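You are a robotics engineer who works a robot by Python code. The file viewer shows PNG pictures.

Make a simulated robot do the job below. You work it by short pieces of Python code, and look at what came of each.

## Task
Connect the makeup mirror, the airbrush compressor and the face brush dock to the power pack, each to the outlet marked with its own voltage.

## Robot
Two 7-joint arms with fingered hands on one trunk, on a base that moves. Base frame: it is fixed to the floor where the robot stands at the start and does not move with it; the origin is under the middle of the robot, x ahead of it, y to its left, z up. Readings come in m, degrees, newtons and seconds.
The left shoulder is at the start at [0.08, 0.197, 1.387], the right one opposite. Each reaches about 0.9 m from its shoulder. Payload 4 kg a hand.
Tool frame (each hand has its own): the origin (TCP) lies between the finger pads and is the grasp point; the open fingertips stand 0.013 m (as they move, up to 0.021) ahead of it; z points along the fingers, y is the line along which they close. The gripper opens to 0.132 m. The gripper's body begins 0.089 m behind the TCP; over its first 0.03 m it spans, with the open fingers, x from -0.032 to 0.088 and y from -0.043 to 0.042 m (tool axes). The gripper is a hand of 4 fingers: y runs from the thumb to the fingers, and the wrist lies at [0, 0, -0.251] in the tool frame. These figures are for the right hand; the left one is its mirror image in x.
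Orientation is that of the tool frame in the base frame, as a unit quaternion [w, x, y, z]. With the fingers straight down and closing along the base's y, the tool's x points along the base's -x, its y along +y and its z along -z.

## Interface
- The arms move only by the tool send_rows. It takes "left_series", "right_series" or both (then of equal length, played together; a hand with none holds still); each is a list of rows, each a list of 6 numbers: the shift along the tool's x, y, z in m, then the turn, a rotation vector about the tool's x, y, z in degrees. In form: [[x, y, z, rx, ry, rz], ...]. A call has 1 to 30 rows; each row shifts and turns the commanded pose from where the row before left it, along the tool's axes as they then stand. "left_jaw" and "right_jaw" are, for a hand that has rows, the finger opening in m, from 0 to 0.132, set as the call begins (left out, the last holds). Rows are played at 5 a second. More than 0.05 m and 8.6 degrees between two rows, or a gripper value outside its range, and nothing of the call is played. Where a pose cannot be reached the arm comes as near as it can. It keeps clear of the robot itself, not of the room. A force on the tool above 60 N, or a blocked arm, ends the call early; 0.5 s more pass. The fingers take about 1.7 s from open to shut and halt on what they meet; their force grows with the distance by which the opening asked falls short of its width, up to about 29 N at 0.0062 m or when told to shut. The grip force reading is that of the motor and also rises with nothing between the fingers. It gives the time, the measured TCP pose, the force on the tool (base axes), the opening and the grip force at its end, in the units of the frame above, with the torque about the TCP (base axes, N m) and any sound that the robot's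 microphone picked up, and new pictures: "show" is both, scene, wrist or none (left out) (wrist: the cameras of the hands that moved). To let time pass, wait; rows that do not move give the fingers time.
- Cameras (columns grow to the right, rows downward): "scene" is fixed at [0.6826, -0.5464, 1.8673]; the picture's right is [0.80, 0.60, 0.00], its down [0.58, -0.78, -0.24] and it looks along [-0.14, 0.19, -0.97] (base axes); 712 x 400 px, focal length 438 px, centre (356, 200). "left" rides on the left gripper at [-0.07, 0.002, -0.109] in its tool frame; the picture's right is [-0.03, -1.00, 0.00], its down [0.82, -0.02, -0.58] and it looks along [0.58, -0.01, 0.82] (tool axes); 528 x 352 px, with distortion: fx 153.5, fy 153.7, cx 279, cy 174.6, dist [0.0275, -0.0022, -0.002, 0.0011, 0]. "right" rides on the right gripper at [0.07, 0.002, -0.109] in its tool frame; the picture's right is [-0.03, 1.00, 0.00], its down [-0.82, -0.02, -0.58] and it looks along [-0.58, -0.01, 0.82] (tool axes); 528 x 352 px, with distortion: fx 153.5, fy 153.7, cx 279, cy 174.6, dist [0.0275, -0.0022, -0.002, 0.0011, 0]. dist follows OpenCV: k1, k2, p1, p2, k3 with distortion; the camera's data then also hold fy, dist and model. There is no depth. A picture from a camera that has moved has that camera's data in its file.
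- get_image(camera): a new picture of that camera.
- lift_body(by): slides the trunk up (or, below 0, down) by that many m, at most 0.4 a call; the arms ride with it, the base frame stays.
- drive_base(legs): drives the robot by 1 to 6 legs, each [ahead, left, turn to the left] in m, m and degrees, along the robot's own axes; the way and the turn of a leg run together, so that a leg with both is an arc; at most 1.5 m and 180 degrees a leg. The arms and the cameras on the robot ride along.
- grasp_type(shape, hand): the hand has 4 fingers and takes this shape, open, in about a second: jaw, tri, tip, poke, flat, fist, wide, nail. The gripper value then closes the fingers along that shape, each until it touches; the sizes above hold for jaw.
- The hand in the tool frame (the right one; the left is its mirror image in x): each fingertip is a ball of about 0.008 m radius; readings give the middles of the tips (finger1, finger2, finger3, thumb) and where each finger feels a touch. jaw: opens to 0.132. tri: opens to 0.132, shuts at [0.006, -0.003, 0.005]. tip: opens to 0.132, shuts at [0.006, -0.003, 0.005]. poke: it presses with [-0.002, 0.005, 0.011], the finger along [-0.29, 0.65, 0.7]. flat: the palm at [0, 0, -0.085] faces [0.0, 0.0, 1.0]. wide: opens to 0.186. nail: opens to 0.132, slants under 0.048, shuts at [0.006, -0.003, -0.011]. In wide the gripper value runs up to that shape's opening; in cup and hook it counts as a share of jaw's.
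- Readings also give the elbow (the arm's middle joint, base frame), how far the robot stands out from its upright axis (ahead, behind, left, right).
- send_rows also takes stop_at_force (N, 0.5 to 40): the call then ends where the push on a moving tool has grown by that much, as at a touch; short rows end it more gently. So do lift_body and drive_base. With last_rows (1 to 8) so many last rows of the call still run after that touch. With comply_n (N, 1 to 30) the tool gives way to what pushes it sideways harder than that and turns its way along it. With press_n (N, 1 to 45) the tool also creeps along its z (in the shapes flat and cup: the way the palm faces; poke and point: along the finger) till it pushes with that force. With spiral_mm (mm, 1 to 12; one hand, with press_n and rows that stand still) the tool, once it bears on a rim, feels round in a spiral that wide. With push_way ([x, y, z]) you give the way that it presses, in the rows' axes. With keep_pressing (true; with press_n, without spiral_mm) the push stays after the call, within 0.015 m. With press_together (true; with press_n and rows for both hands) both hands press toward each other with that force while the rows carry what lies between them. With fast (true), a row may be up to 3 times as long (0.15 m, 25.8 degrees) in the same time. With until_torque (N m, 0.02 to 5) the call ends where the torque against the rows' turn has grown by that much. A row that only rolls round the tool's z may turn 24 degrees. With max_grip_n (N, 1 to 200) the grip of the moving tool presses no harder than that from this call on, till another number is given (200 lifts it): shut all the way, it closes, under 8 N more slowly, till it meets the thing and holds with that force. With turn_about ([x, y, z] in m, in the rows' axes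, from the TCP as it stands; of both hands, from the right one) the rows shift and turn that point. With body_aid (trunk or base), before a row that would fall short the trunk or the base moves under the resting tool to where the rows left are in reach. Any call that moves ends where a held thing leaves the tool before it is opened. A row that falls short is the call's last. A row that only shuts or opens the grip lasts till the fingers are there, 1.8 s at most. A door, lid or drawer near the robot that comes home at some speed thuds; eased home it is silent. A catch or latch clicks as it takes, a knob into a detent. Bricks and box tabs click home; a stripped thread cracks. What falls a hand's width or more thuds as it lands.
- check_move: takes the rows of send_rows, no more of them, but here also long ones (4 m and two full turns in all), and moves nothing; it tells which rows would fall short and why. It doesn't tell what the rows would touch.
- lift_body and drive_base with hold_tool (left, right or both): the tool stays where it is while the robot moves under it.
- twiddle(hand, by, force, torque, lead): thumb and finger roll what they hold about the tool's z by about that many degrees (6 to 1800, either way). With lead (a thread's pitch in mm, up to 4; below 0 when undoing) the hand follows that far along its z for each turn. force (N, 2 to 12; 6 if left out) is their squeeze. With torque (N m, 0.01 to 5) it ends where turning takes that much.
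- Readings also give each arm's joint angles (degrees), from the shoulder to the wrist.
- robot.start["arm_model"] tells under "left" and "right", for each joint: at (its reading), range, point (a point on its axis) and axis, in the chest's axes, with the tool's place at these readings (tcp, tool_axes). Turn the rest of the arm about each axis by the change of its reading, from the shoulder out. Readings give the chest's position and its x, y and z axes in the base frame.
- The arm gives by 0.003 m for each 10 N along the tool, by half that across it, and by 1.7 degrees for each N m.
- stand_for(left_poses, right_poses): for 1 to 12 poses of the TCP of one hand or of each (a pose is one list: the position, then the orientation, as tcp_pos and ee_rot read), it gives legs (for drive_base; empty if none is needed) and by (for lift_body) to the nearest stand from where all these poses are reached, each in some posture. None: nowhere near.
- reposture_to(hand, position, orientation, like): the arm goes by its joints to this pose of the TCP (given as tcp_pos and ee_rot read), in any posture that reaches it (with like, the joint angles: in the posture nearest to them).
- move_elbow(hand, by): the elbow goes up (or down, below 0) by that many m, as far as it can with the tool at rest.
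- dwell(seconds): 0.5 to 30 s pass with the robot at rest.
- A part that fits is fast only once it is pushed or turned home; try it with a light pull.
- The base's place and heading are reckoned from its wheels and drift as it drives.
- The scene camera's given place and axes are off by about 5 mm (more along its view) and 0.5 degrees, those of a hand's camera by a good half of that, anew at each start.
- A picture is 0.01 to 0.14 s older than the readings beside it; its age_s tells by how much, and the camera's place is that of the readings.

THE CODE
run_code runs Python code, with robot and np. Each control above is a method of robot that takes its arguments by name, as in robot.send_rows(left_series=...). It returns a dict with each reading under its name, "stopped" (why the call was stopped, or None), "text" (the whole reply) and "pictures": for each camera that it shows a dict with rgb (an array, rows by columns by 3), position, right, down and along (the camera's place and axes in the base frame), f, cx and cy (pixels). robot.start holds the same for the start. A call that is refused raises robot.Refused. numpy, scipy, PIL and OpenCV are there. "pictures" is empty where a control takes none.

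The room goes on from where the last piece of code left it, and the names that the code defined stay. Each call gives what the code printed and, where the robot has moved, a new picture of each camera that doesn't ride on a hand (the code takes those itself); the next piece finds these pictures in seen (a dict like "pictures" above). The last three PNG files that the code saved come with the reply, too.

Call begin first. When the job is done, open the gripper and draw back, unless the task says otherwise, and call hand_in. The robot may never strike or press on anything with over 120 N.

Request:
begin()

```text
The code runs in /workdir/runs/start0.
clock: 0.0
left_tcp_pos: [0.5637, 0.1951, 0.9886]
left_ee_rot: [0.001, 0.001, 1.0, 0.0]
left_wrist_force: [0.7, 0.7, 0.8]
left_moment: [-0.01, 0.0, 0.01]
left_opening: 0.1322
left_grip_force: 0.1
left_shape: jaw
left_fingertips: [[-0.0178, 0.074, 0.0044], [0.018, 0.0741, 0.0046], [0.0187, -0.0735, 0.0052], [-0.0182, -0.0742, 0.0044]]
left_joint angles: [0.8, 17.3, 29.2, 69.2, 113.1, 156.3, -157.9]
left_elbow: [0.2763, 0.2008, 1.1371]
right_tcp_pos: [0.2994, -0.4377, 0.9879]
right_ee_rot: [0.001, 0.007, 1.0, 0.0]
right_wrist_force: [-0.5, 0.1, -0.1]
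right_moment: [-0.01, 0.03, 0.03]
right_opening: 0.1319
right_grip_force: 0.1
right_shape: jaw
right_fingertips: [[0.0176, 0.0738, 0.0048], [-0.0186, 0.0745, 0.0059], [-0.0178, -0.0744, 0.0049], [0.0181, -0.0747, 0.005]]
right_joint angles: [45.9, -40.5, 80.8, 72.7, 119.2, 148.4, -15.7]
right_elbow: [0.0987, -0.2169, 1.1547]
trunk travel left (down, up): [-0.796, 0.044]
robot x, y, heading: [-0.0009, 0.0018, -0.0]
stands out: [0.657, 0.276, 0.28, 0.52]
chest position: [-0.0061, -0.0093, 1.3876]
chest axes: [[1.0, -0.0003, 0.0038], [0.0002, 1.0, 0.0064], [-0.0038, -0.0064, 1.0]]
at 0 s; pictures: scene
```

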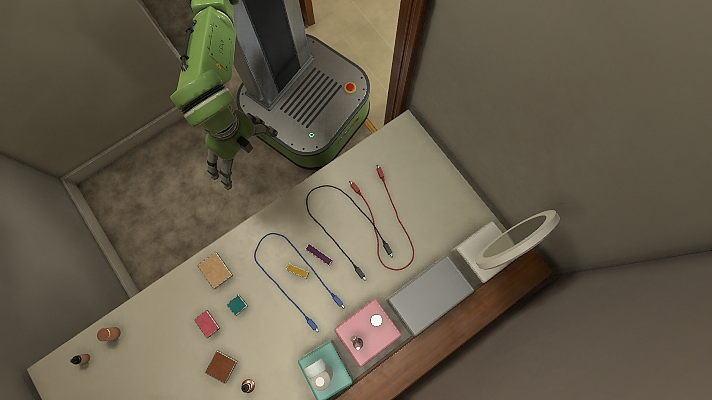

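```python
from PIL import Image
import cv2, json
print(robot.start.keys())
for k,v in robot.start.items():
    if k not in ('pictures','text'): print(k, v)
def save(img,name,s=1):
    im=Image.fromarray(img)
    if s!=1: im=im.resize((int(im.width*s),int(im.height*s)),Image.LANCZOS)
    im.save(name)
r=robot.get_image(camera='scene'); print(r.keys()); print({k:v for k,v in r['pictures']['scene'].items() if k!='rgb'})
save(r['pictures']['scene']['rgb'],'scene.png',2.5)
for c in ('left','right'):
    r=robot.get_image(camera=c); print({k:v for k,v in r['pictures'][c].items() if k!='rgb'})
    save(r['pictures'][c]['rgb'],c+'.png',2)
```

```text
dict_keys(['stopped', 'text', 'clock', 'left_tcp_pos', 'left_ee_rot', 'left_wrist_force', 'left_moment', 'left_opening', 'left_grip_force', 'left_shape', 'left_fingertips', 'left_joint angles', 'left_elbow', 'right_tcp_pos', 'right_ee_rot', 'right_wrist_force', 'right_moment', 'right_opening', 'right_grip_force', 'right_shape', 'right_fingertips', 'right_joint angles', 'right_elbow', 'trunk travel left (down, up)', 'robot x, y, heading', 'stands out', 'chest position', 'chest axes', 'pictures', 'arm_model'])
stopped None
clock 0.0
left_tcp_pos [0.5637, 0.1951, 0.9886]
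left_ee_rot [0.001, 0.001, 1.0, 0.0]
left_wrist_force [0.7, 0.7, 0.8]
left_moment [-0.01, 0.0, 0.01]
left_opening 0.1322
left_grip_force 0.1
left_shape jaw
left_fingertips [[-0.0178, 0.074, 0.0044], [0.018, 0.0741, 0.0046], [0.0187, -0.0735, 0.0052], [-0.0182, -0.0742, 0.0044]]
left_joint angles [0.8, 17.3, 29.2, 69.2, 113.1, 156.3, -157.9]
left_elbow [0.2763, 0.2008, 1.1371]
right_tcp_pos [0.2994, -0.4377, 0.9879]
right_ee_rot [0.001, 0.007, 1.0, 0.0]
right_wrist_force [-0.5, 0.1, -0.1]
right_moment [-0.01, 0.03, 0.03]
right_opening 0.1319
right_grip_force 0.1
right_shape jaw
right_fingertips [[0.0176, 0.0738, 0.0048], [-0.0186, 0.0745, 0.0059], [-0.0178, -0.0744, 0.0049], [0.0181, -0.0747, 0.005]]
right_joint angles [45.9, -40.5, 80.8, 72.7, 119.2, 148.4, -15.7]
right_elbow [0.0987, -0.2169, 1.1547]
trunk travel left (down, up) [-0.796, 0.044]
robot x, y, heading [-0.0009, 0.0018, -0.0]
stands out [0.657, 0.276, 0.28, 0.52]
chest position [-0.0061, -0.0093, 1.3876]
chest axes [[1.0, -0.0003, 0.0038], [0.0002, 1.0, 0.0064], [-0.0038, -0.0064, 1.0]]
arm_model {'left': {'at': [0.8, 17.35, 29.22, 69.16, 113.12, 156.29, -157.86], 'range': [[-107.0, 107.0], [-66.0, 124.0], [-26.0, 95.0], [2.0, 147.0], [-164.0, 164.0], [-164.0, 164.0], [-172.0, 172.0]], 'point': [[0.0857, 0.2071, 0.0978], [0.0853, 0.2064, -0.0023], [0.1348, 0.2061, -0.1628], [0.2811, 0.2076, -0.2526], [0.3848, 0.2091, -0.2431], [0.572, 0.2123, -0.1538], [0.5716, 0.2114, -0.2238]], 'axis': [[0.0038, 0.0064, 1.0], [0.014, -0.9999, 0.0064], [0.014, -0.9999, 0.0064], [0.014, -0.9999, 0.0064], [-0.9024, -0.0154, -0.4306], [-0.7991, 0.3321, 0.5012], [0.0063, 0.0121, 0.9999]], 'slides': [False, False, False, False, False, False, False], 'tcp': [0.5704, 0.2092, -0.4051], 'tool_axes': [[-1.0, -0.0003, 0.0063], [-0.0004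, 0.9999, -0.0121], [-0.0063, -0.0121, -0.9999]]}, 'right': {'at': [45.93, -40.46, 80.8, 72.66, 119.2, 148.35, -15.7], 'range': [[-107.0, 107.0], [-66.0, 124.0], [-26.0, 95.0], [2.0, 147.0], [-164.0, 164.0], [-164.0, 164.0], [-172.0, 172.0]], 'point': [[0.0857, -0.188, 0.1003], [0.0853, -0.1886, 0.0003], [0.009, -0.1112, -0.1277], [0.1033, -0.2097, -0.2321], [0.1756, -0.2843, -0.227], [0.3088, -0.421, -0.1456], [0.3084, -0.4219, -0.2155]], 'axis': [[-0.0038, -0.0064, -1.0], [-0.7185, -0.6955, 0.0072], [-0.7185, -0.6955, 0.0072], [-0.7185, -0.6955, 0.0072], [0.6417, -0.6589, 0.3924], [0.8272, -0.2524, -0.502], [-0.0059, -0.0121, -0.9999]], 'slides': [False, False, False, False, False, False, False], 'tcp': [0.3073, -0.4241, -0.3969], 'tool_axes': [[-0.9999, 0.0144, 0.0057], [0.0144, 0.9998, -0.0122], [-0.0059, -0.0121, -0.9999]]}}
dict_keys(['stopped', 'text', 'taken', 'pictures'])
{'position': array([ 0.6826, -0.5464,  1.8673]), 'right': array([0.8029, 0.5962, 0.    ]), 'down': array([ 0.5783, -0.7789, -0.2427]), 'along': array([-0.1447,  0.1949, -0.9701]), 'f': 438.4, 'cx': 356.0, 'cy': 200.0, 'age_s': 0.087}
{'position': array([0.6336, 0.1974, 1.0979]), 'right': array([ 2.470e-02, -9.997e-01,  3.000e-04]), 'down': array([-0.8166, -0.02  ,  0.577 ]), 'along': array([-0.5768, -0.0144, -0.8167]), 'f': 153.5, 'cx': 279.0, 'cy': 174.6, 'fy': 153.7, 'dist': array([ 0.0275, -0.0022, -0.002 ,  0.0011,  0.    ]), 'model': 'radial', 'age_s': 0.097}
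{'position': array([ 0.2299, -0.4346,  1.0974]), 'right': array([ 4.030e-02,  9.992e-01, -8.000e-04]), 'down': array([ 0.8148, -0.0324,  0.5787]), 'along': array([ 0.5783, -0.0239, -0.8155]), 'f': 153.5, 'cx': 279.0, 'cy': 174.6, 'fy': 153.7, 'dist': array([ 0.0275, -0.0022, -0.002 ,  0.0011,  0.    ]), 'model': 'radial', 'age_s': 0.102}
at 0 s; pictures: scene.png, left.png, right.png
```

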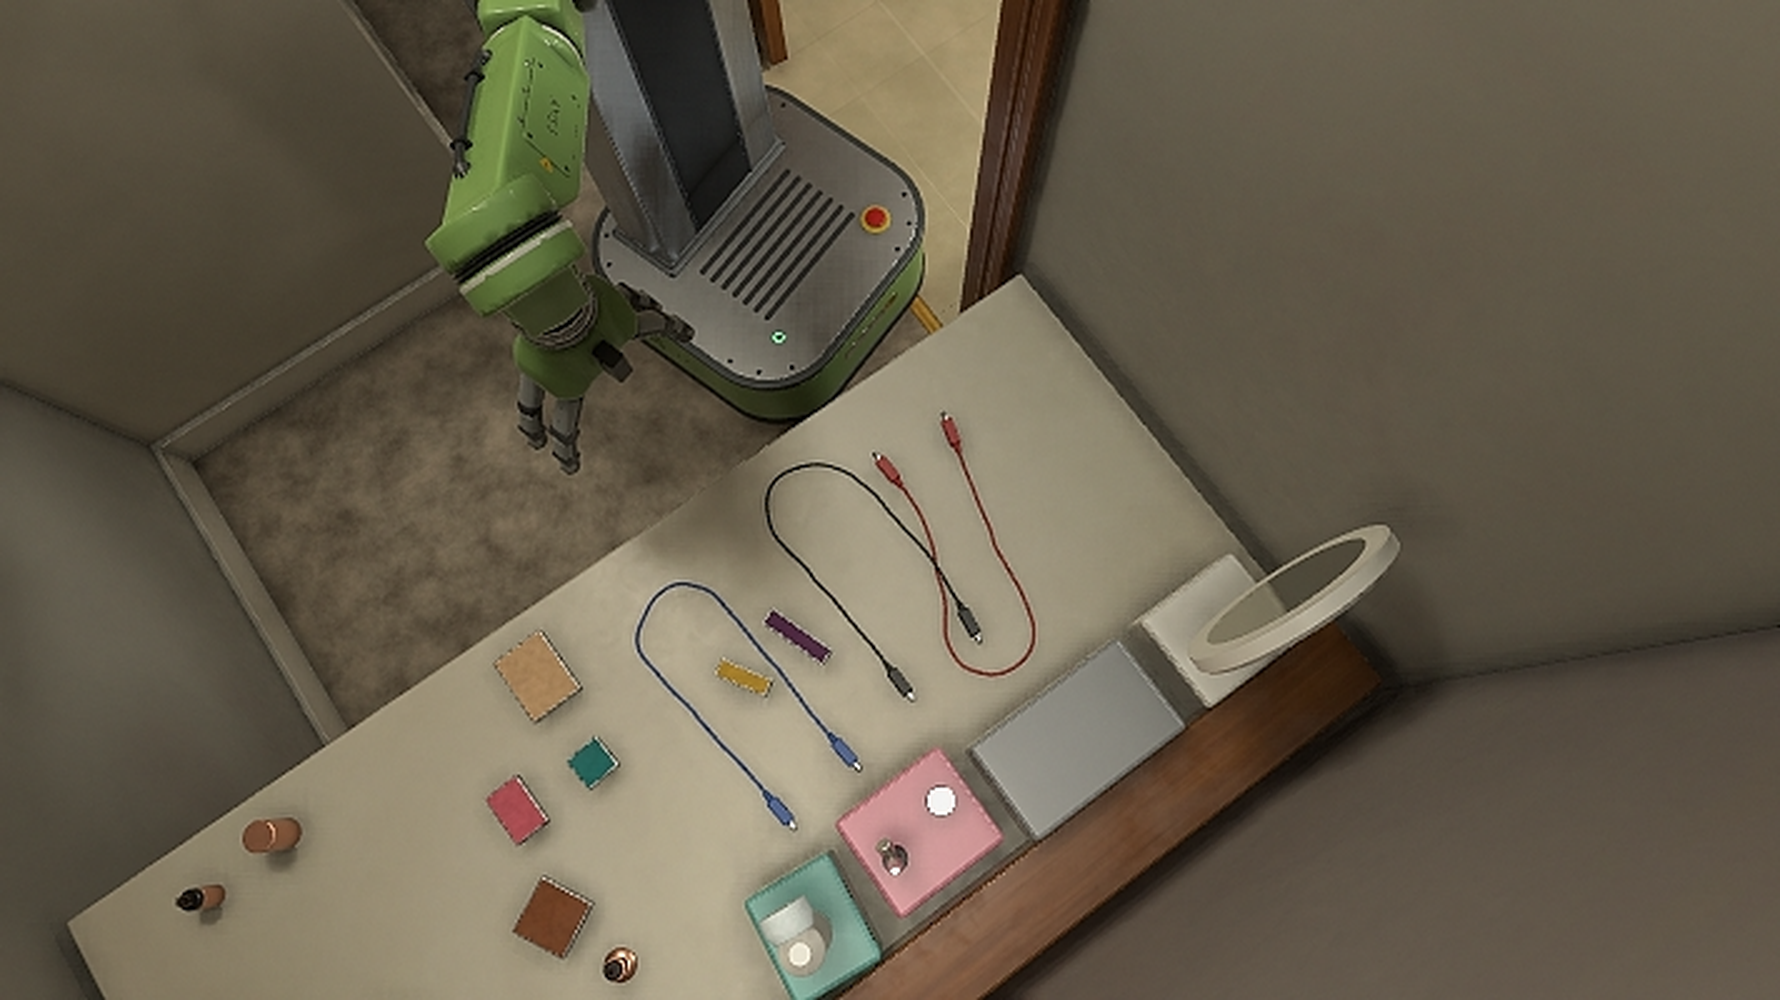

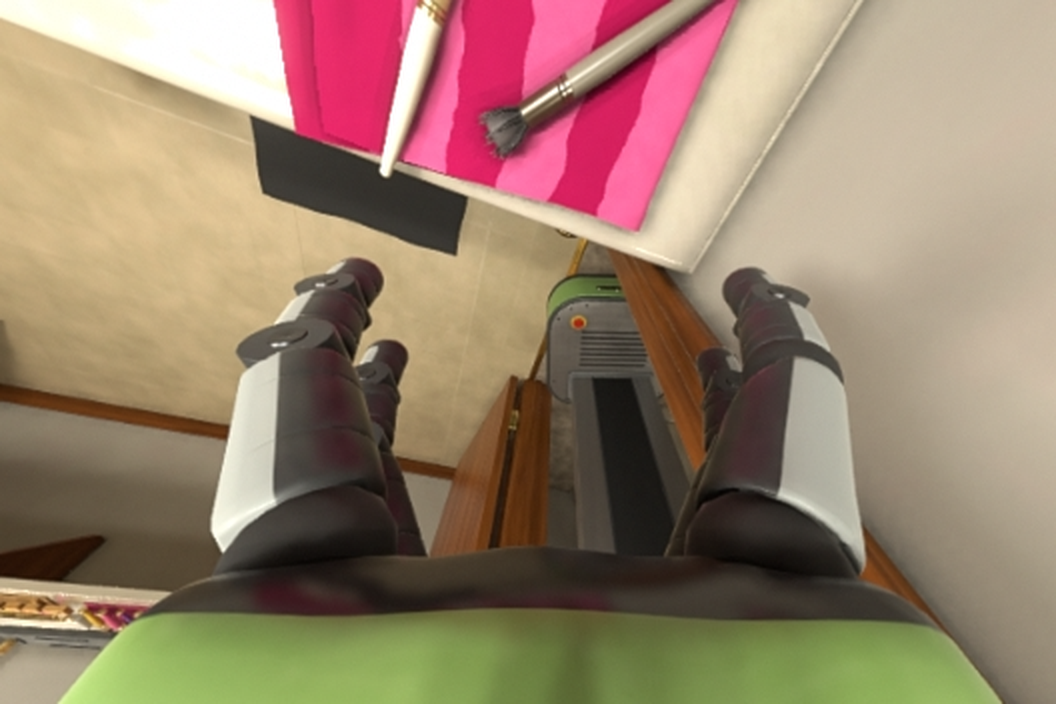

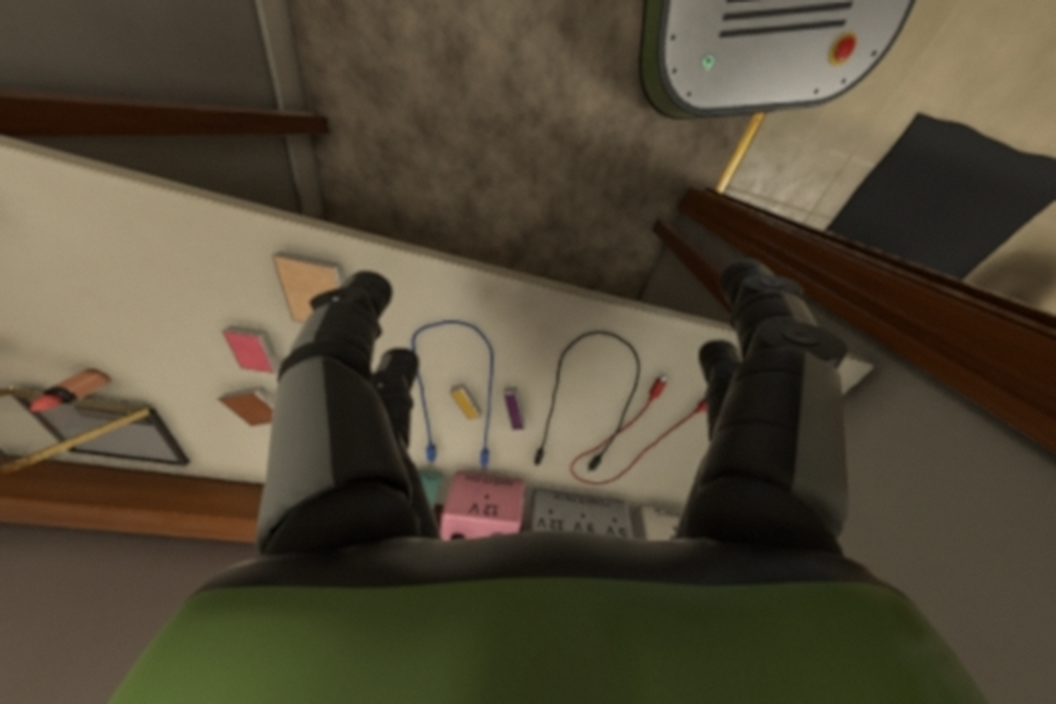

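```python
from scipy.spatial.transform import Rotation as Rot
np.set_printoptions(precision=4,suppress=True,linewidth=150)
def ray(p,u,v):
    if 'dist' in p:
        K=np.array([[p['f'],0,p['cx']],[0,p.get('fy',p['f']),p['cy']],[0,0,1]])
        x,y=cv2.undistortPointsIter(np.array([[[u,v]]],float),K,np.array(p['dist'],float),None,None,(3,100,1e-9))[0,0]
    else:
        x,y=(u-p['cx'])/p['f'],(v-p['cy'])/p['f']
    d=x*np.array(p['right'])+y*np.array(p['down'])+np.array(p['along'])
    return np.array(p['position']),d/np.linalg.norm(d)
def onz(p,u,v,z):
    o,d=ray(p,u,v); return o+d*(z-o[2])/d[2]
def proj(p,X):
    X=np.atleast_2d(X)-np.array(p['position'])
    c=np.stack([X@p['right'],X@p['down'],X@p['along']],1)
    x=c[:,0]/c[:,2];y=c[:,1]/c[:,2]
    if 'dist' in p:
        k1,k2,p1,p2,k3=p['dist'];r2=x*x+y*y
        f=1+k1*r2+k2*r2*r2+k3*r2**3
        x,y=x*f+2*p1*x*y+p2*(r2+2*x*x), y*f+p1*(r2+2*y*y)+2*p2*x*y
    return np.stack([x*p['f']+p['cx'],y*p.get('fy',p['f'])+p['cy']],1)
def tri(obs):
    A=np.zeros((3,3));b=np.zeros(3);rs=[]
    for p,u,v in obs:
        o,d=ray(p,u,v);M=np.eye(3)-np.outer(d,d);A+=M;b+=M@o;rs.append((o,M))
    X=np.linalg.solve(A,b)
    return X,np.array([np.linalg.norm(M@(X-o)) for o,M in rs])
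def pic(c): return robot.get_image(camera=c)['pictures'][c]
S0=pic('scene');R0=pic('right');L0=pic('left')
pairs={'red1':((888,470),(657,388)),'blue1':((778,810),(431,452)),'blue2':((845,752),(485,458)),'blk1':((900,683),(539,456)),'blk2':((969,622),(595,462)),'purple':((797,637),(514,409)),'yellow':((744,677),(465,402)),'pinkpal':((517,808),(248,349))}
for k,(a,b) in pairs.items():
    print(k,*tri([(S0,a[0]/2.5,a[1]/2.5),(R0,b[0]/2,b[1]/2)]))
for k,a in {'tabFL':(1021,275),'tabFR':(68,925),'tabBL':(1340,625)}.items(): print(k,onz(S0,a[0]/2.5,a[1]/2.5,0.75))
for k,a in {'floorcorner':(190,460),'wall':(450,290),'wall2':(345,725),'door':(962,312),'door2':(770,65),'thr':(930,315)}.items(): print(k,onz(S0,a[0]/2.5,a[1]/2.5,0.))
```

```text
red1 [ 0.5047 -0.3137  0.8037] [0.0048 0.0048]
blue1 [ 0.6167 -0.6377  0.8092] [0.0036 0.0036]
blue2 [ 0.6353 -0.5593  0.809 ] [0.0041 0.0041]
blk1 [ 0.6391 -0.4767  0.8052] [0.0042 0.0042]
blk2 [ 0.6586 -0.3895  0.8044] [0.0042 0.0042]
purple [ 0.5326 -0.5014  0.8076] [0.0049 0.0049]
yellow [ 0.5148 -0.5623  0.8102] [0.0055 0.0055]
pinkpal [ 0.4196 -0.78    0.8152] [0.0053 0.0053]
tabFL [ 0.4793 -0.0291  0.75  ]
tabFR [ 0.1339 -1.1283  0.75  ]
tabBL [ 0.9636 -0.1535  0.75  ]
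floorcorner [-0.6357 -0.8523  0.    ]
wall [-0.4857 -0.3345  0.    ]
wall2 [-0.0959 -1.0251  0.    ]
door [0.2982 0.1931 0.    ]
door2 [-0.305   0.3913  0.    ]
thr [0.2545 0.1533 0.    ]
at 0 s; pictures: none, as the robot has not moved
```

```python
ST=dict(robot.start)
def upd(r):
    for k,v in r.items():
        if k not in('pictures',): ST[k]=v
    return r
def q2R(q): return Rot.from_quat([q[1],q[2],q[3],q[0]]).as_matrix()
def R2q(R):
    q=Rot.from_matrix(R).as_quat(); return [float(q[3]),float(q[0]),float(q[1]),float(q[2])]
def pose(h): return np.array(ST[h+'_tcp_pos']),q2R(ST[h+'_ee_rot'])
def mkrows(p0,R0,p1,R1,ds=0.03,da=6.0,n=None):
    rv=Rot.from_matrix(R0.T@R1).as_rotvec()
    if n is None: n=max(1,int(np.ceil(np.linalg.norm(p1-p0)/ds)),int(np.ceil(np.degrees(np.linalg.norm(rv))/da)))
    rows=[];R=R0.copy();dR=Rot.from_rotvec(rv/n).as_matrix()
    for i in range(n):
        rows.append([float(x) for x in list(R.T@(p1-p0)/n)+list(np.degrees(rv/n))]);R=R@dR
    return rows
def rep(h):
    p,R=pose(h)
    print(h,'t=%.1f'%ST['clock'],'stopped:',ST['stopped'],'T',toT(p),'F',ST[h+'_wrist_force'],'open',ST[h+'_opening'],'grip',ST[h+'_grip_force'],'q',ST[h+'_joint angles'])
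def goto(h,p,R=None,ds=0.03,da=6.0,jaw=None,quiet=False,**kw):
    p0,R0=pose(h)
    if R is None: R=R0
    rows=mkrows(p0,R0,np.array(p,float),R,ds,da)
    while rows:
        a={h+'_series':rows[:30]};rows=rows[30:]
        if jaw is not None: a[h+'_jaw']=jaw
        r=upd(robot.send_rows(**a,**kw))
        if r['stopped']: break
    if not quiet:
        rep(h); p1,R1=pose(h)
        print('   err mm',(p1-p)*1000,'deg %.2f'%np.degrees(np.linalg.norm(Rot.from_matrix(R1.T@R).as_rotvec())))
    return r
def chk(h,p,R):
    p0,R0=pose(h); rows=mkrows(p0,R0,np.array(p,float),R,0.05,8)
    if len(rows)>30: rows=mkrows(p0,R0,np.array(p,float),R,n=30)
    return robot.check_move(**{h+'_series':rows})['text']
ZT=0.80
FL=onz(S0,1021/2.5,275/2.5,ZT);FR=onz(S0,68/2.5,925/2.5,ZT)
vv=(FL-FR)/np.linalg.norm(FL-FR);uu=np.array([vv[1],-vv[0],0]);RT=np.stack([uu,vv,[0,0,1]],1)
OT=np.array([FL[0],FL[1],0]);print(FL,FR,np.degrees(np.arctan2(uu[1],uu[0])))
def toT(p): return RT.T@(np.array(p)-OT)
def frT(p): return RT@np.array(p,float)+OT
for k,a in {'floorcorner':(190,460),'wall':(450,290),'wall2':(345,725),'door2':(770,65),'door2b':(787,60),'thr':(930,315),'baseFR':(790,420)}.items(): print(k,toT(onz(S0,a[0]/2.5,a[1]/2.5,0.)))
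for k,a in {'doorA':(688,190),'doorB':(720,195),'doorC':(680,210),'leg':(657,225),'legR':(325,125),'thr':(760,115)}.items(): print(k,toT(onz(R0,a[0]/2,a[1]/2,0.)))
for k,a in {'doorA':(512,377),'doorB':(545,382)}.items(): print(k,toT(onz(L0,a[0]/2,a[1]/2,0.)))
for k,(a,b) in pairs.items():
    print(k,toT(onz(S0,a[0]/2.5,a[1]/2.5,0.805)))
for k,a in {'mirFL':(1230,555),'mirFR':(1142,620),'ppFL':(1118,642),'ppFR':(972,752),'ppBR':(1035,838),'pinkFL':(937,750),'pinkFR':(838,825),'tealFL':(830,852),'tealFR':(745,905)}.items(): print(k,toT(onz(S0,a[0]/2.5,a[1]/2.5,0.87)))
print('robot',toT([0,0,0]),'L',toT(pose('left')[0]),'R',toT(pose('right')[0]), 'Lelbow',toT(ST['left_elbow']))
```

```text
[ 0.4884 -0.0523  0.8   ] [ 0.1585 -1.1023  0.8   ] -17.443587955037156
floorcorner [-0.8325 -1.1002  0.    ]
wall [-0.8446 -0.5613  0.    ]
wall2 [-0.2658 -1.1033  0.    ]
door2 [-0.8899  0.1853  0.    ]
door2b [-0.8796  0.2185 -0.    ]
thr [-0.2847  0.126   0.    ]
baseFR [-0.2692 -0.1969  0.    ]
doorA [-0.0837 -0.0033  0.    ]
doorB [-0.0962  0.1021  0.    ]
doorC [-0.0249  0.001   0.    ]
leg [ 0.0366 -0.0509  0.    ]
legR [ 0.0428 -1.0826  0.    ]
thr [-0.2991  0.0956  0.    ]
doorA [-0.8903  0.183   0.    ]
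doorB [-0.87    0.0277  0.    ]
red1 [ 0.0919 -0.2404  0.805 ]
blue1 [ 0.2982 -0.5168  0.805 ]
blue2 [ 0.2919 -0.4356  0.805 ]
blk1 [ 0.2703 -0.3556  0.805 ]
blk2 [ 0.2623 -0.2667  0.805 ]
purple [ 0.1761 -0.4104  0.805 ]
yellow [ 0.1777 -0.4735  0.805 ]
pinkpal [ 0.1537 -0.713   0.805 ]
mirFL [ 0.3589 -0.0425  0.87  ]
mirFR [ 0.3579 -0.1467  0.87  ]
ppFL [ 0.3607 -0.1771  0.87  ]
ppFR [ 0.3606 -0.3431  0.87  ]
ppBR [ 0.4511 -0.3426  0.87  ]
pinkFL [ 0.341  -0.3672  0.87  ]
pinkFR [ 0.3415 -0.4752  0.87  ]
tealFL [ 0.3558 -0.4938  0.87  ]
tealFR [ 0.3484 -0.5779  0.87  ]
robot [-0.4816 -0.0965  0.    ] L [-0.0023  0.2586  0.9886] R [-0.0648 -0.4244  0.9879] Lelbow [-0.2782  0.1779  1.1371]
at 0 s; pictures: none, as the robot has not moved
```

```python
def ori(tilt=0,yaw=0,roll=0):
    t=np.radians(tilt)
    R=np.array([[-np.cos(t),0,-np.sin(t)],[0,1,0],[np.sin(t),0,-np.cos(t)]]).T
    return RT@Rot.from_euler('z',yaw,degrees=True).as_matrix()@R@Rot.from_euler('z',roll,degrees=True).as_matrix()
print(chk('right',frT([0.2,-0.40,0.90]),ori(25)))
goto('right',frT([0.1,-0.40,0.96]),ori(15))
goto('right',frT([0.22,-0.40,0.89]),ori(25))
R1=pic('right');save(R1['rgb'],'r.png',3)
```

```text
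every row is in reach
right fingertips at the last pose, as now bent (base frame): [[0.569, -0.417, 0.887], [0.6, -0.427, 0.902], [0.556, -0.568, 0.903], [0.524, -0.559, 0.887]]
right t=1.9 stopped: None T [ 0.1013 -0.3987  0.9593] F [0.3, 1.2, -0.5] open 0.1319 grip 0.2 q [35.9, -8.4, 47.8, 74.2, 141.6, 123.4, 29.8]
   err mm [ 1.6112  0.8503 -0.7   ] deg 0.12
right t=4.0 stopped: None T [ 0.2185 -0.4012  0.8886] F [0.4, -0.9, 0.1] open 0.1319 grip 0.1 q [33.3, 12.8, 25.7, 58.9, 160.9, 87.2, 47.9]
   err mm [-1.7703 -0.6777 -1.4   ] deg 0.18
at 4 s; pictures: scene, r.png
```

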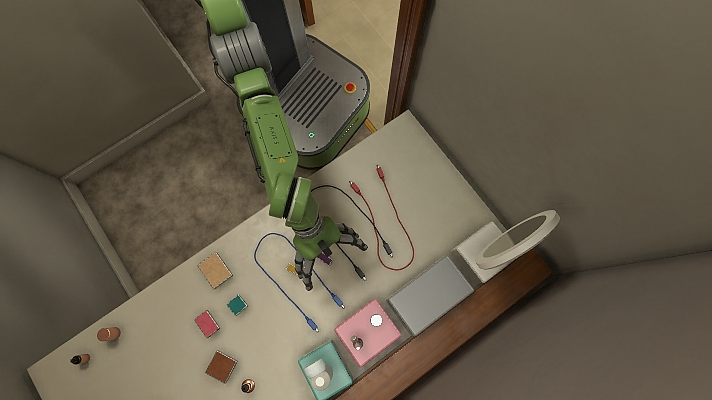

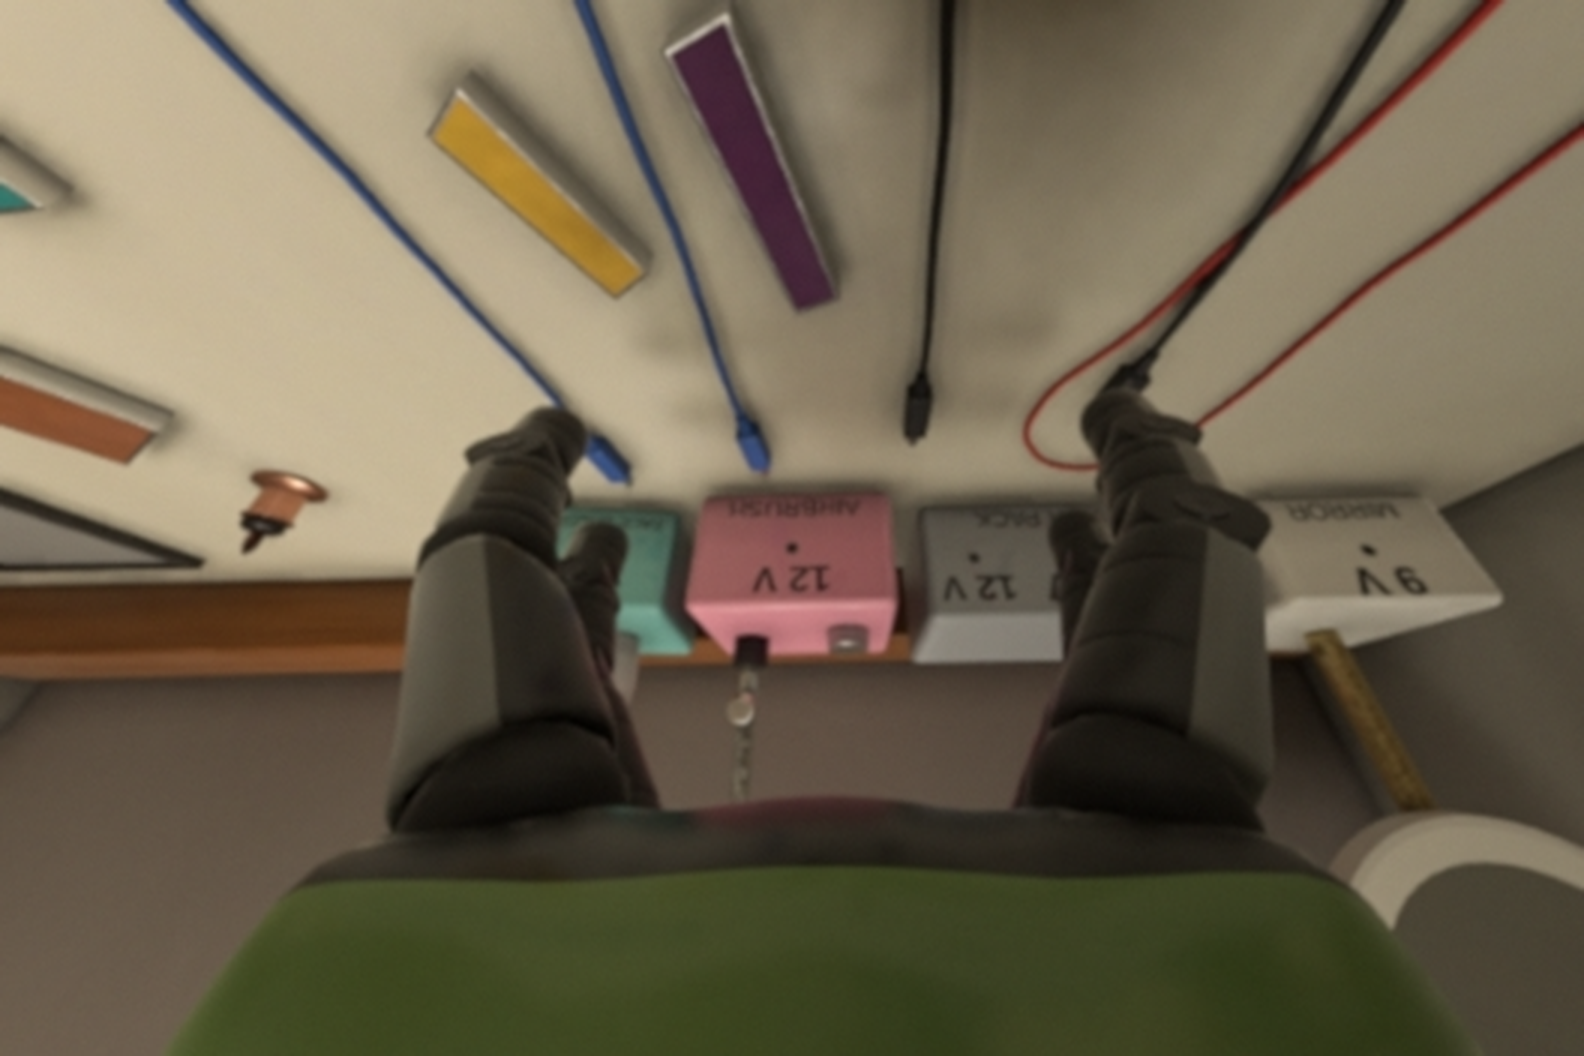

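```python
V={}
def crop(p,box,s,rot=True):
    im=Image.fromarray(p['rgb']).crop(box).resize((int((box[2]-box[0])*s),int((box[3]-box[1])*s)),Image.BICUBIC)
    return im.rotate(180) if rot else im
def stack(ims,name,horiz=False):
    if horiz:
        o=Image.new('RGB',(sum(i.width for i in ims),max(i.height for i in ims)));x=0
        for i in ims:o.paste(i,(x,0));x+=i.width
    else:
        o=Image.new('RGB',(max(i.width for i in ims),sum(i.height for i in ims)));y=0
        for i in ims:o.paste(i,(0,y));y+=i.height
    o.save(name)
V['a']=R1
goto('right',frT([0.28,-0.53,0.865]),ori(25));V['b']=pic('right')
goto('right',frT([0.28,-0.40,0.865]),ori(25));V['c']=pic('right')
goto('right',frT([0.28,-0.26,0.865]),ori(25));V['d']=pic('right')
for k in 'bcd': crop(V[k],(100,60,460,280),4).save(k+'.png')
```

```text
right t=5.2 stopped: None T [ 0.242  -0.4513  0.8824] F [-0.8, -0.6, 0.2] open 0.1319 grip 0.0 q [37.7, 25.1, 16.5, 53.6, 162.9, 85.4, 44.2]
   err mm [-12.6414  86.4299  17.4   ] deg 0.78
right t=6.3 stopped: None T [ 0.2768 -0.4023  0.8689] F [0.1, -0.5, 0.8] open 0.1319 grip 0.0 q [31.7, 31.3, 11.8, 48.4, 163.0, 79.8, 52.2]
   err mm [-3.711  -1.2917  3.9   ] deg 0.48
right t=7.7 stopped: None T [ 0.277  -0.2628  0.8658] F [0.1, 0.6, 0.1] open 0.1319 grip 0.0 q [16.6, 27.0, 13.3, 52.7, 156.1, 80.7, 67.7]
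   err mm [-3.6784 -1.7535  0.8   ] deg 0.31
at 8 s; pictures: scene, b.png, c.png, d.png
```

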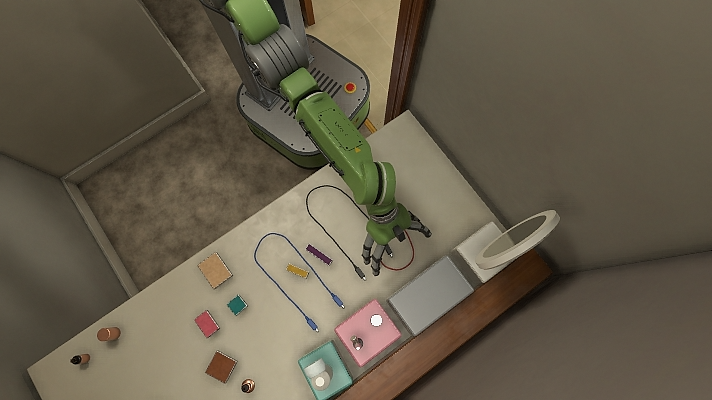

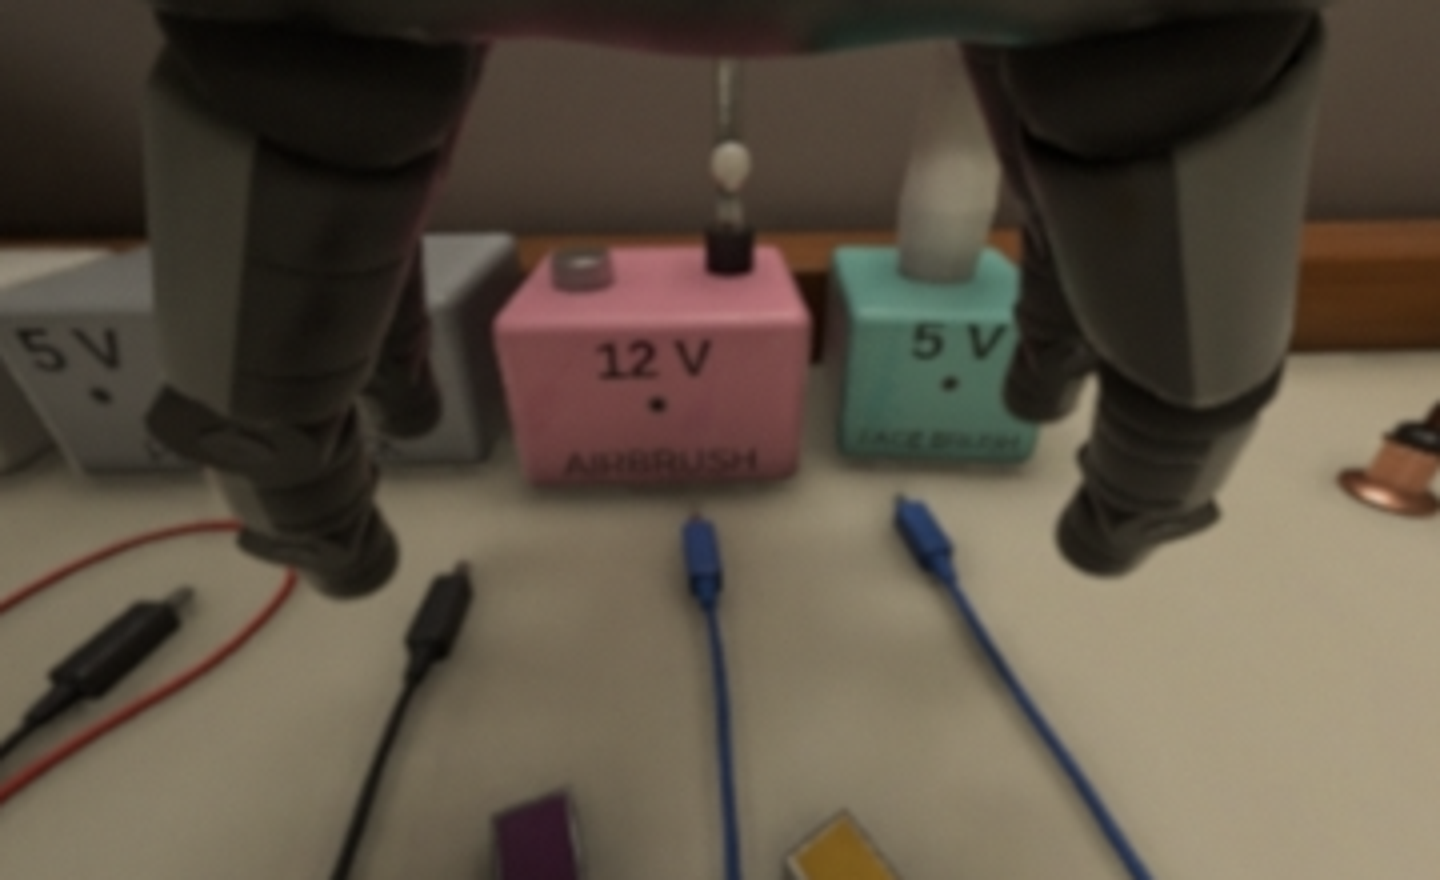

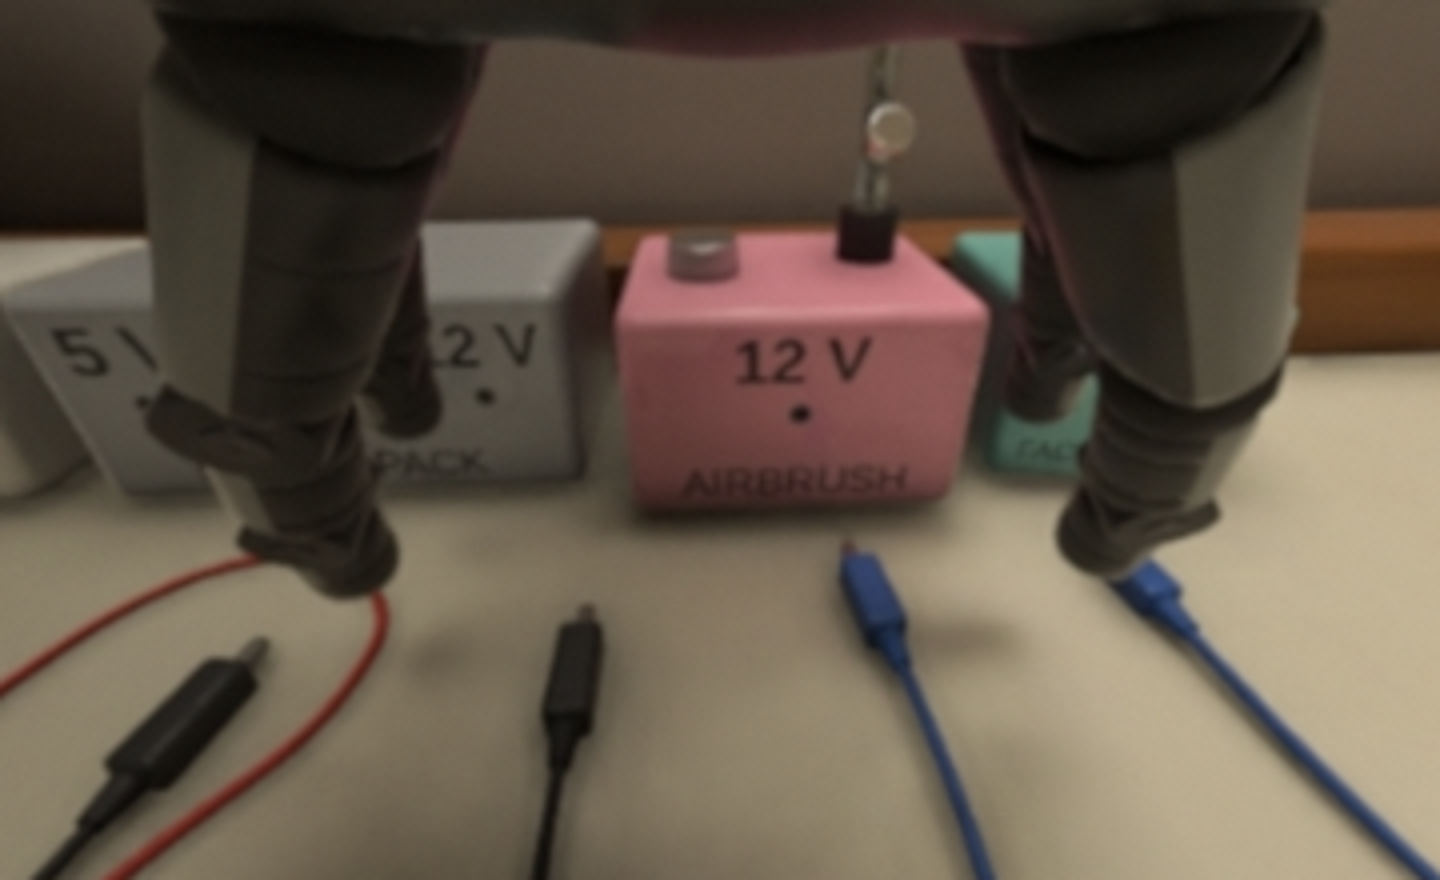

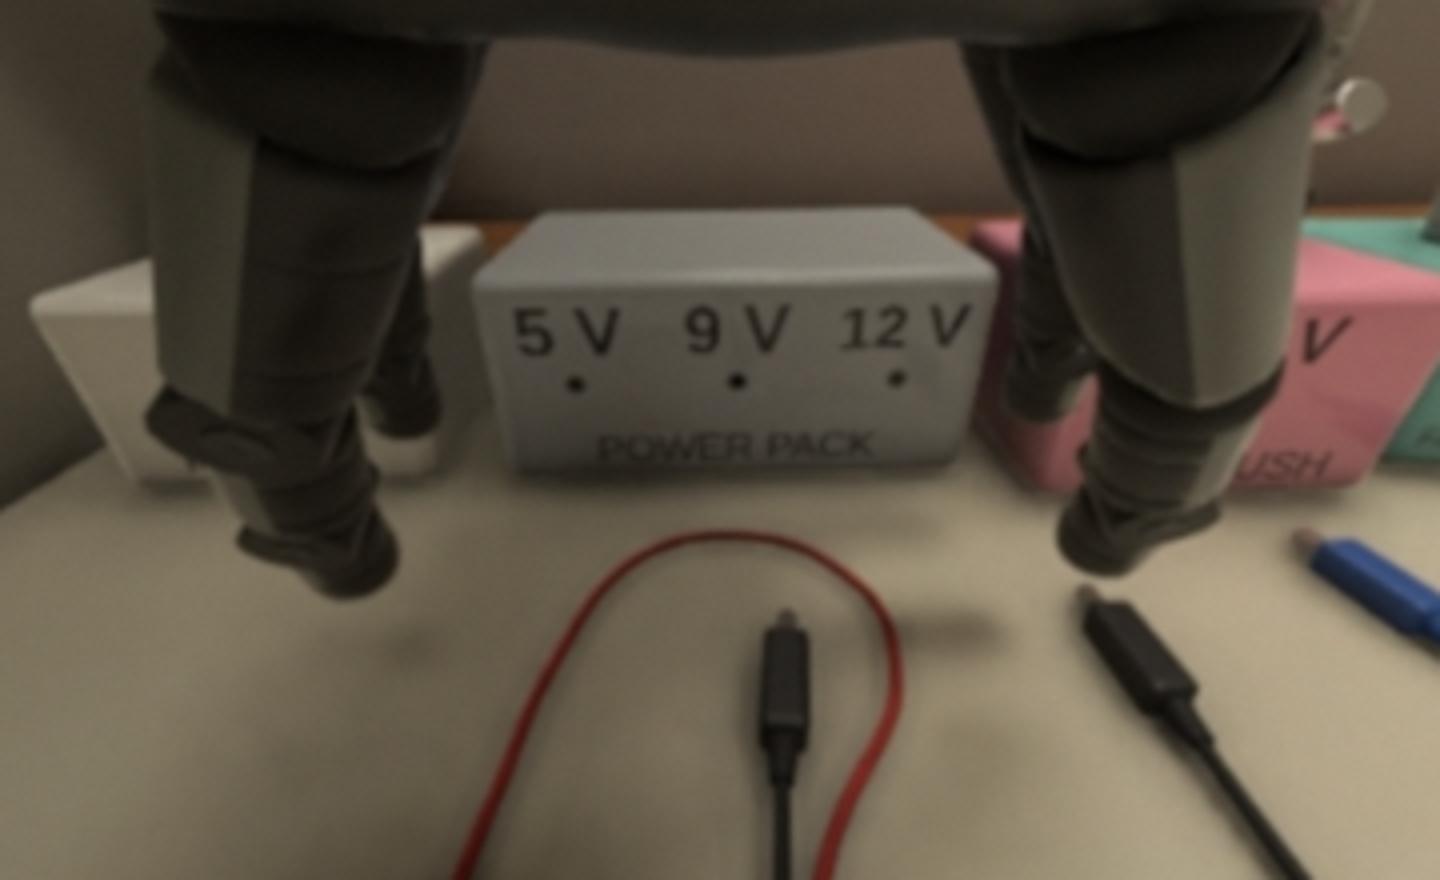

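```python
goto('right',frT([0.12,-0.40,0.97]),ori(10))
AM=robot.start['arm_model']
def fk_chest(h,q):
    m=AM[h];R=np.eye(3);t=np.zeros(3);pts=[]
    for i in range(7):
        a=np.array(m['axis'][i]);a=a/np.linalg.norm(a);p=np.array(m['point'][i])
        pts.append(R@p+t)
        Ri=Rot.from_rotvec(a*np.radians(q[i]-m['at'][i])).as_matrix()
        t=R@(p-Ri@p)+t;R=R@Ri
    return R@np.array(m['tcp'])+t,R@np.array(m['tool_axes']).T,np.array(pts)
def chest(): return np.array(ST['chest position']),np.array(ST['chest axes']).T
def fk(h,q,ch=None):
    c,C=ch or chest();p,R,pts=fk_chest(h,q);return C@p+c,C@R,pts@C.T+c
for h in('left','right'):
    p,R,pts=fk(h,ST[h+'_joint angles']);print(p-pose(h)[0],np.degrees(Rot.from_matrix(R.T@pose(h)[1]).as_rotvec()));print(np.array([toT(x) for x in pts]))
from scipy.optimize import least_squares
def ik(h,p,R,q0,ch=None,w=0.0005):
    rg=np.array(AM[h]['range'],float);q0=np.clip(np.array(q0,float),rg[:,0]+1,rg[:,1]-1)
    def f(q):
        pp,RR,_=fk(h,q,ch);return np.r_[(pp-p)*10,Rot.from_matrix(RR.T@R).as_rotvec()*2,(q-q0)*w*0.1]
    s=least_squares(f,q0,bounds=(rg[:,0],rg[:,1]))
    pp,RR,pts=fk(h,s.x,ch)
    return s.x,np.linalg.norm(pp-p),np.degrees(np.linalg.norm(Rot.from_matrix(RR.T@R).as_rotvec())),pts
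for sh in('tri','tip','nail'):
    upd(robot.grasp_type(shape=sh,hand='right'));print(sh,ST['right_opening'],ST['right_fingertips'])
    ims=[]
    for j in(0.04,0.012):
        upd(robot.send_rows(right_series=[[0]*6]*3,right_jaw=j));print(j,ST['right_opening'],ST['right_fingertips'])
        ims.append(crop(pic('right'),(100,60,460,300),2))
    stack(ims,sh+'.png',True)
```

```text
right t=9.8 stopped: None T [ 0.1225 -0.3976  0.968 ] F [0.5, 0.5, -0.6] open 0.1319 grip 0.0 q [34.4, 2.4, 44.0, 69.3, 133.6, 133.8, 24.4]
   err mm [ 3.131   1.5456 -2.    ] deg 0.73
[ 0.0027  0.0076 -0.0014] [-0.3535 -0.1961  0.0529]
[[-0.4647  0.1154  1.4752]
 [-0.4647  0.1154  1.3751]
 [-0.4245  0.1287  1.2126]
 [-0.2779  0.177   1.1373]
 [-0.1795  0.2094  1.1477]
 [-0.0024  0.2677  1.2386]
 [-0.0023  0.2674  1.1686]]
[0.0034 0.0056 0.0021] [-0.3761 -0.1274  0.1179]
[[-0.3463 -0.2616  1.4751]
 [-0.3464 -0.2615  1.3751]
 [-0.3397 -0.2636  1.2073]
 [-0.1996 -0.3064  1.1175]
 [-0.1006 -0.3366  1.1273]
 [ 0.0783 -0.3911  1.2172]
 [ 0.0911 -0.3912  1.1485]]
tri 0.1319 [[0.0176, 0.0738, 0.0048], [-0.0186, 0.0745, 0.0059], [-0.0178, -0.0744, 0.0049], [0.0181, -0.0747, 0.005]]
0.04 0.0395 [[0.0179, 0.0281, 0.0056], [-0.0175, 0.028, 0.0042], [-0.0185, -0.0277, 0.0056], [0.0172, -0.0282, 0.0045]]
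0.012 0.0104 [[0.0188, 0.0134, 0.005], [-0.0182, 0.0125, 0.0048], [-0.0179, -0.0138, 0.0051], [0.0175, -0.0129, 0.0054]]
tip 0.1243 [[0.018, 0.073, 0.006], [-0.0185, 0.0726, 0.0059], [-0.0174, -0.0738, 0.0059], [0.0177, -0.0729, 0.0068]]
0.04 0.041 [[0.0186, 0.0275, 0.0042], [-0.0175, 0.0284, 0.0048], [-0.0181, -0.0273, 0.006], [0.0182, -0.0283, 0.0053]]
0.012 0.0114 [[0.0181, 0.0108, 0.0042], [-0.0182, 0.0118, 0.0046], [-0.0181, -0.0127, 0.0035], [0.0182, -0.0131, 0.0054]]
nail 0.1243 [[0.0176, 0.0735, 0.0062], [-0.0176, 0.0718, 0.0062], [-0.0178, -0.0728, 0.0063], [0.0179, -0.0741, 0.0048]]
0.04 0.0398 [[0.0186, 0.0277, -0.0114], [-0.0183, 0.0283, -0.0111], [-0.0178, -0.0274, -0.0111], [0.0181, -0.0276, -0.0102]]
0.012 0.011 [[0.0183, 0.0138, -0.0109], [-0.0185, 0.0145, -0.011], [-0.017, -0.014, -0.0113], [0.0179, -0.0137, -0.01]]
at 25 s; pictures: scene, tri.png, tip.png, nail.png
```

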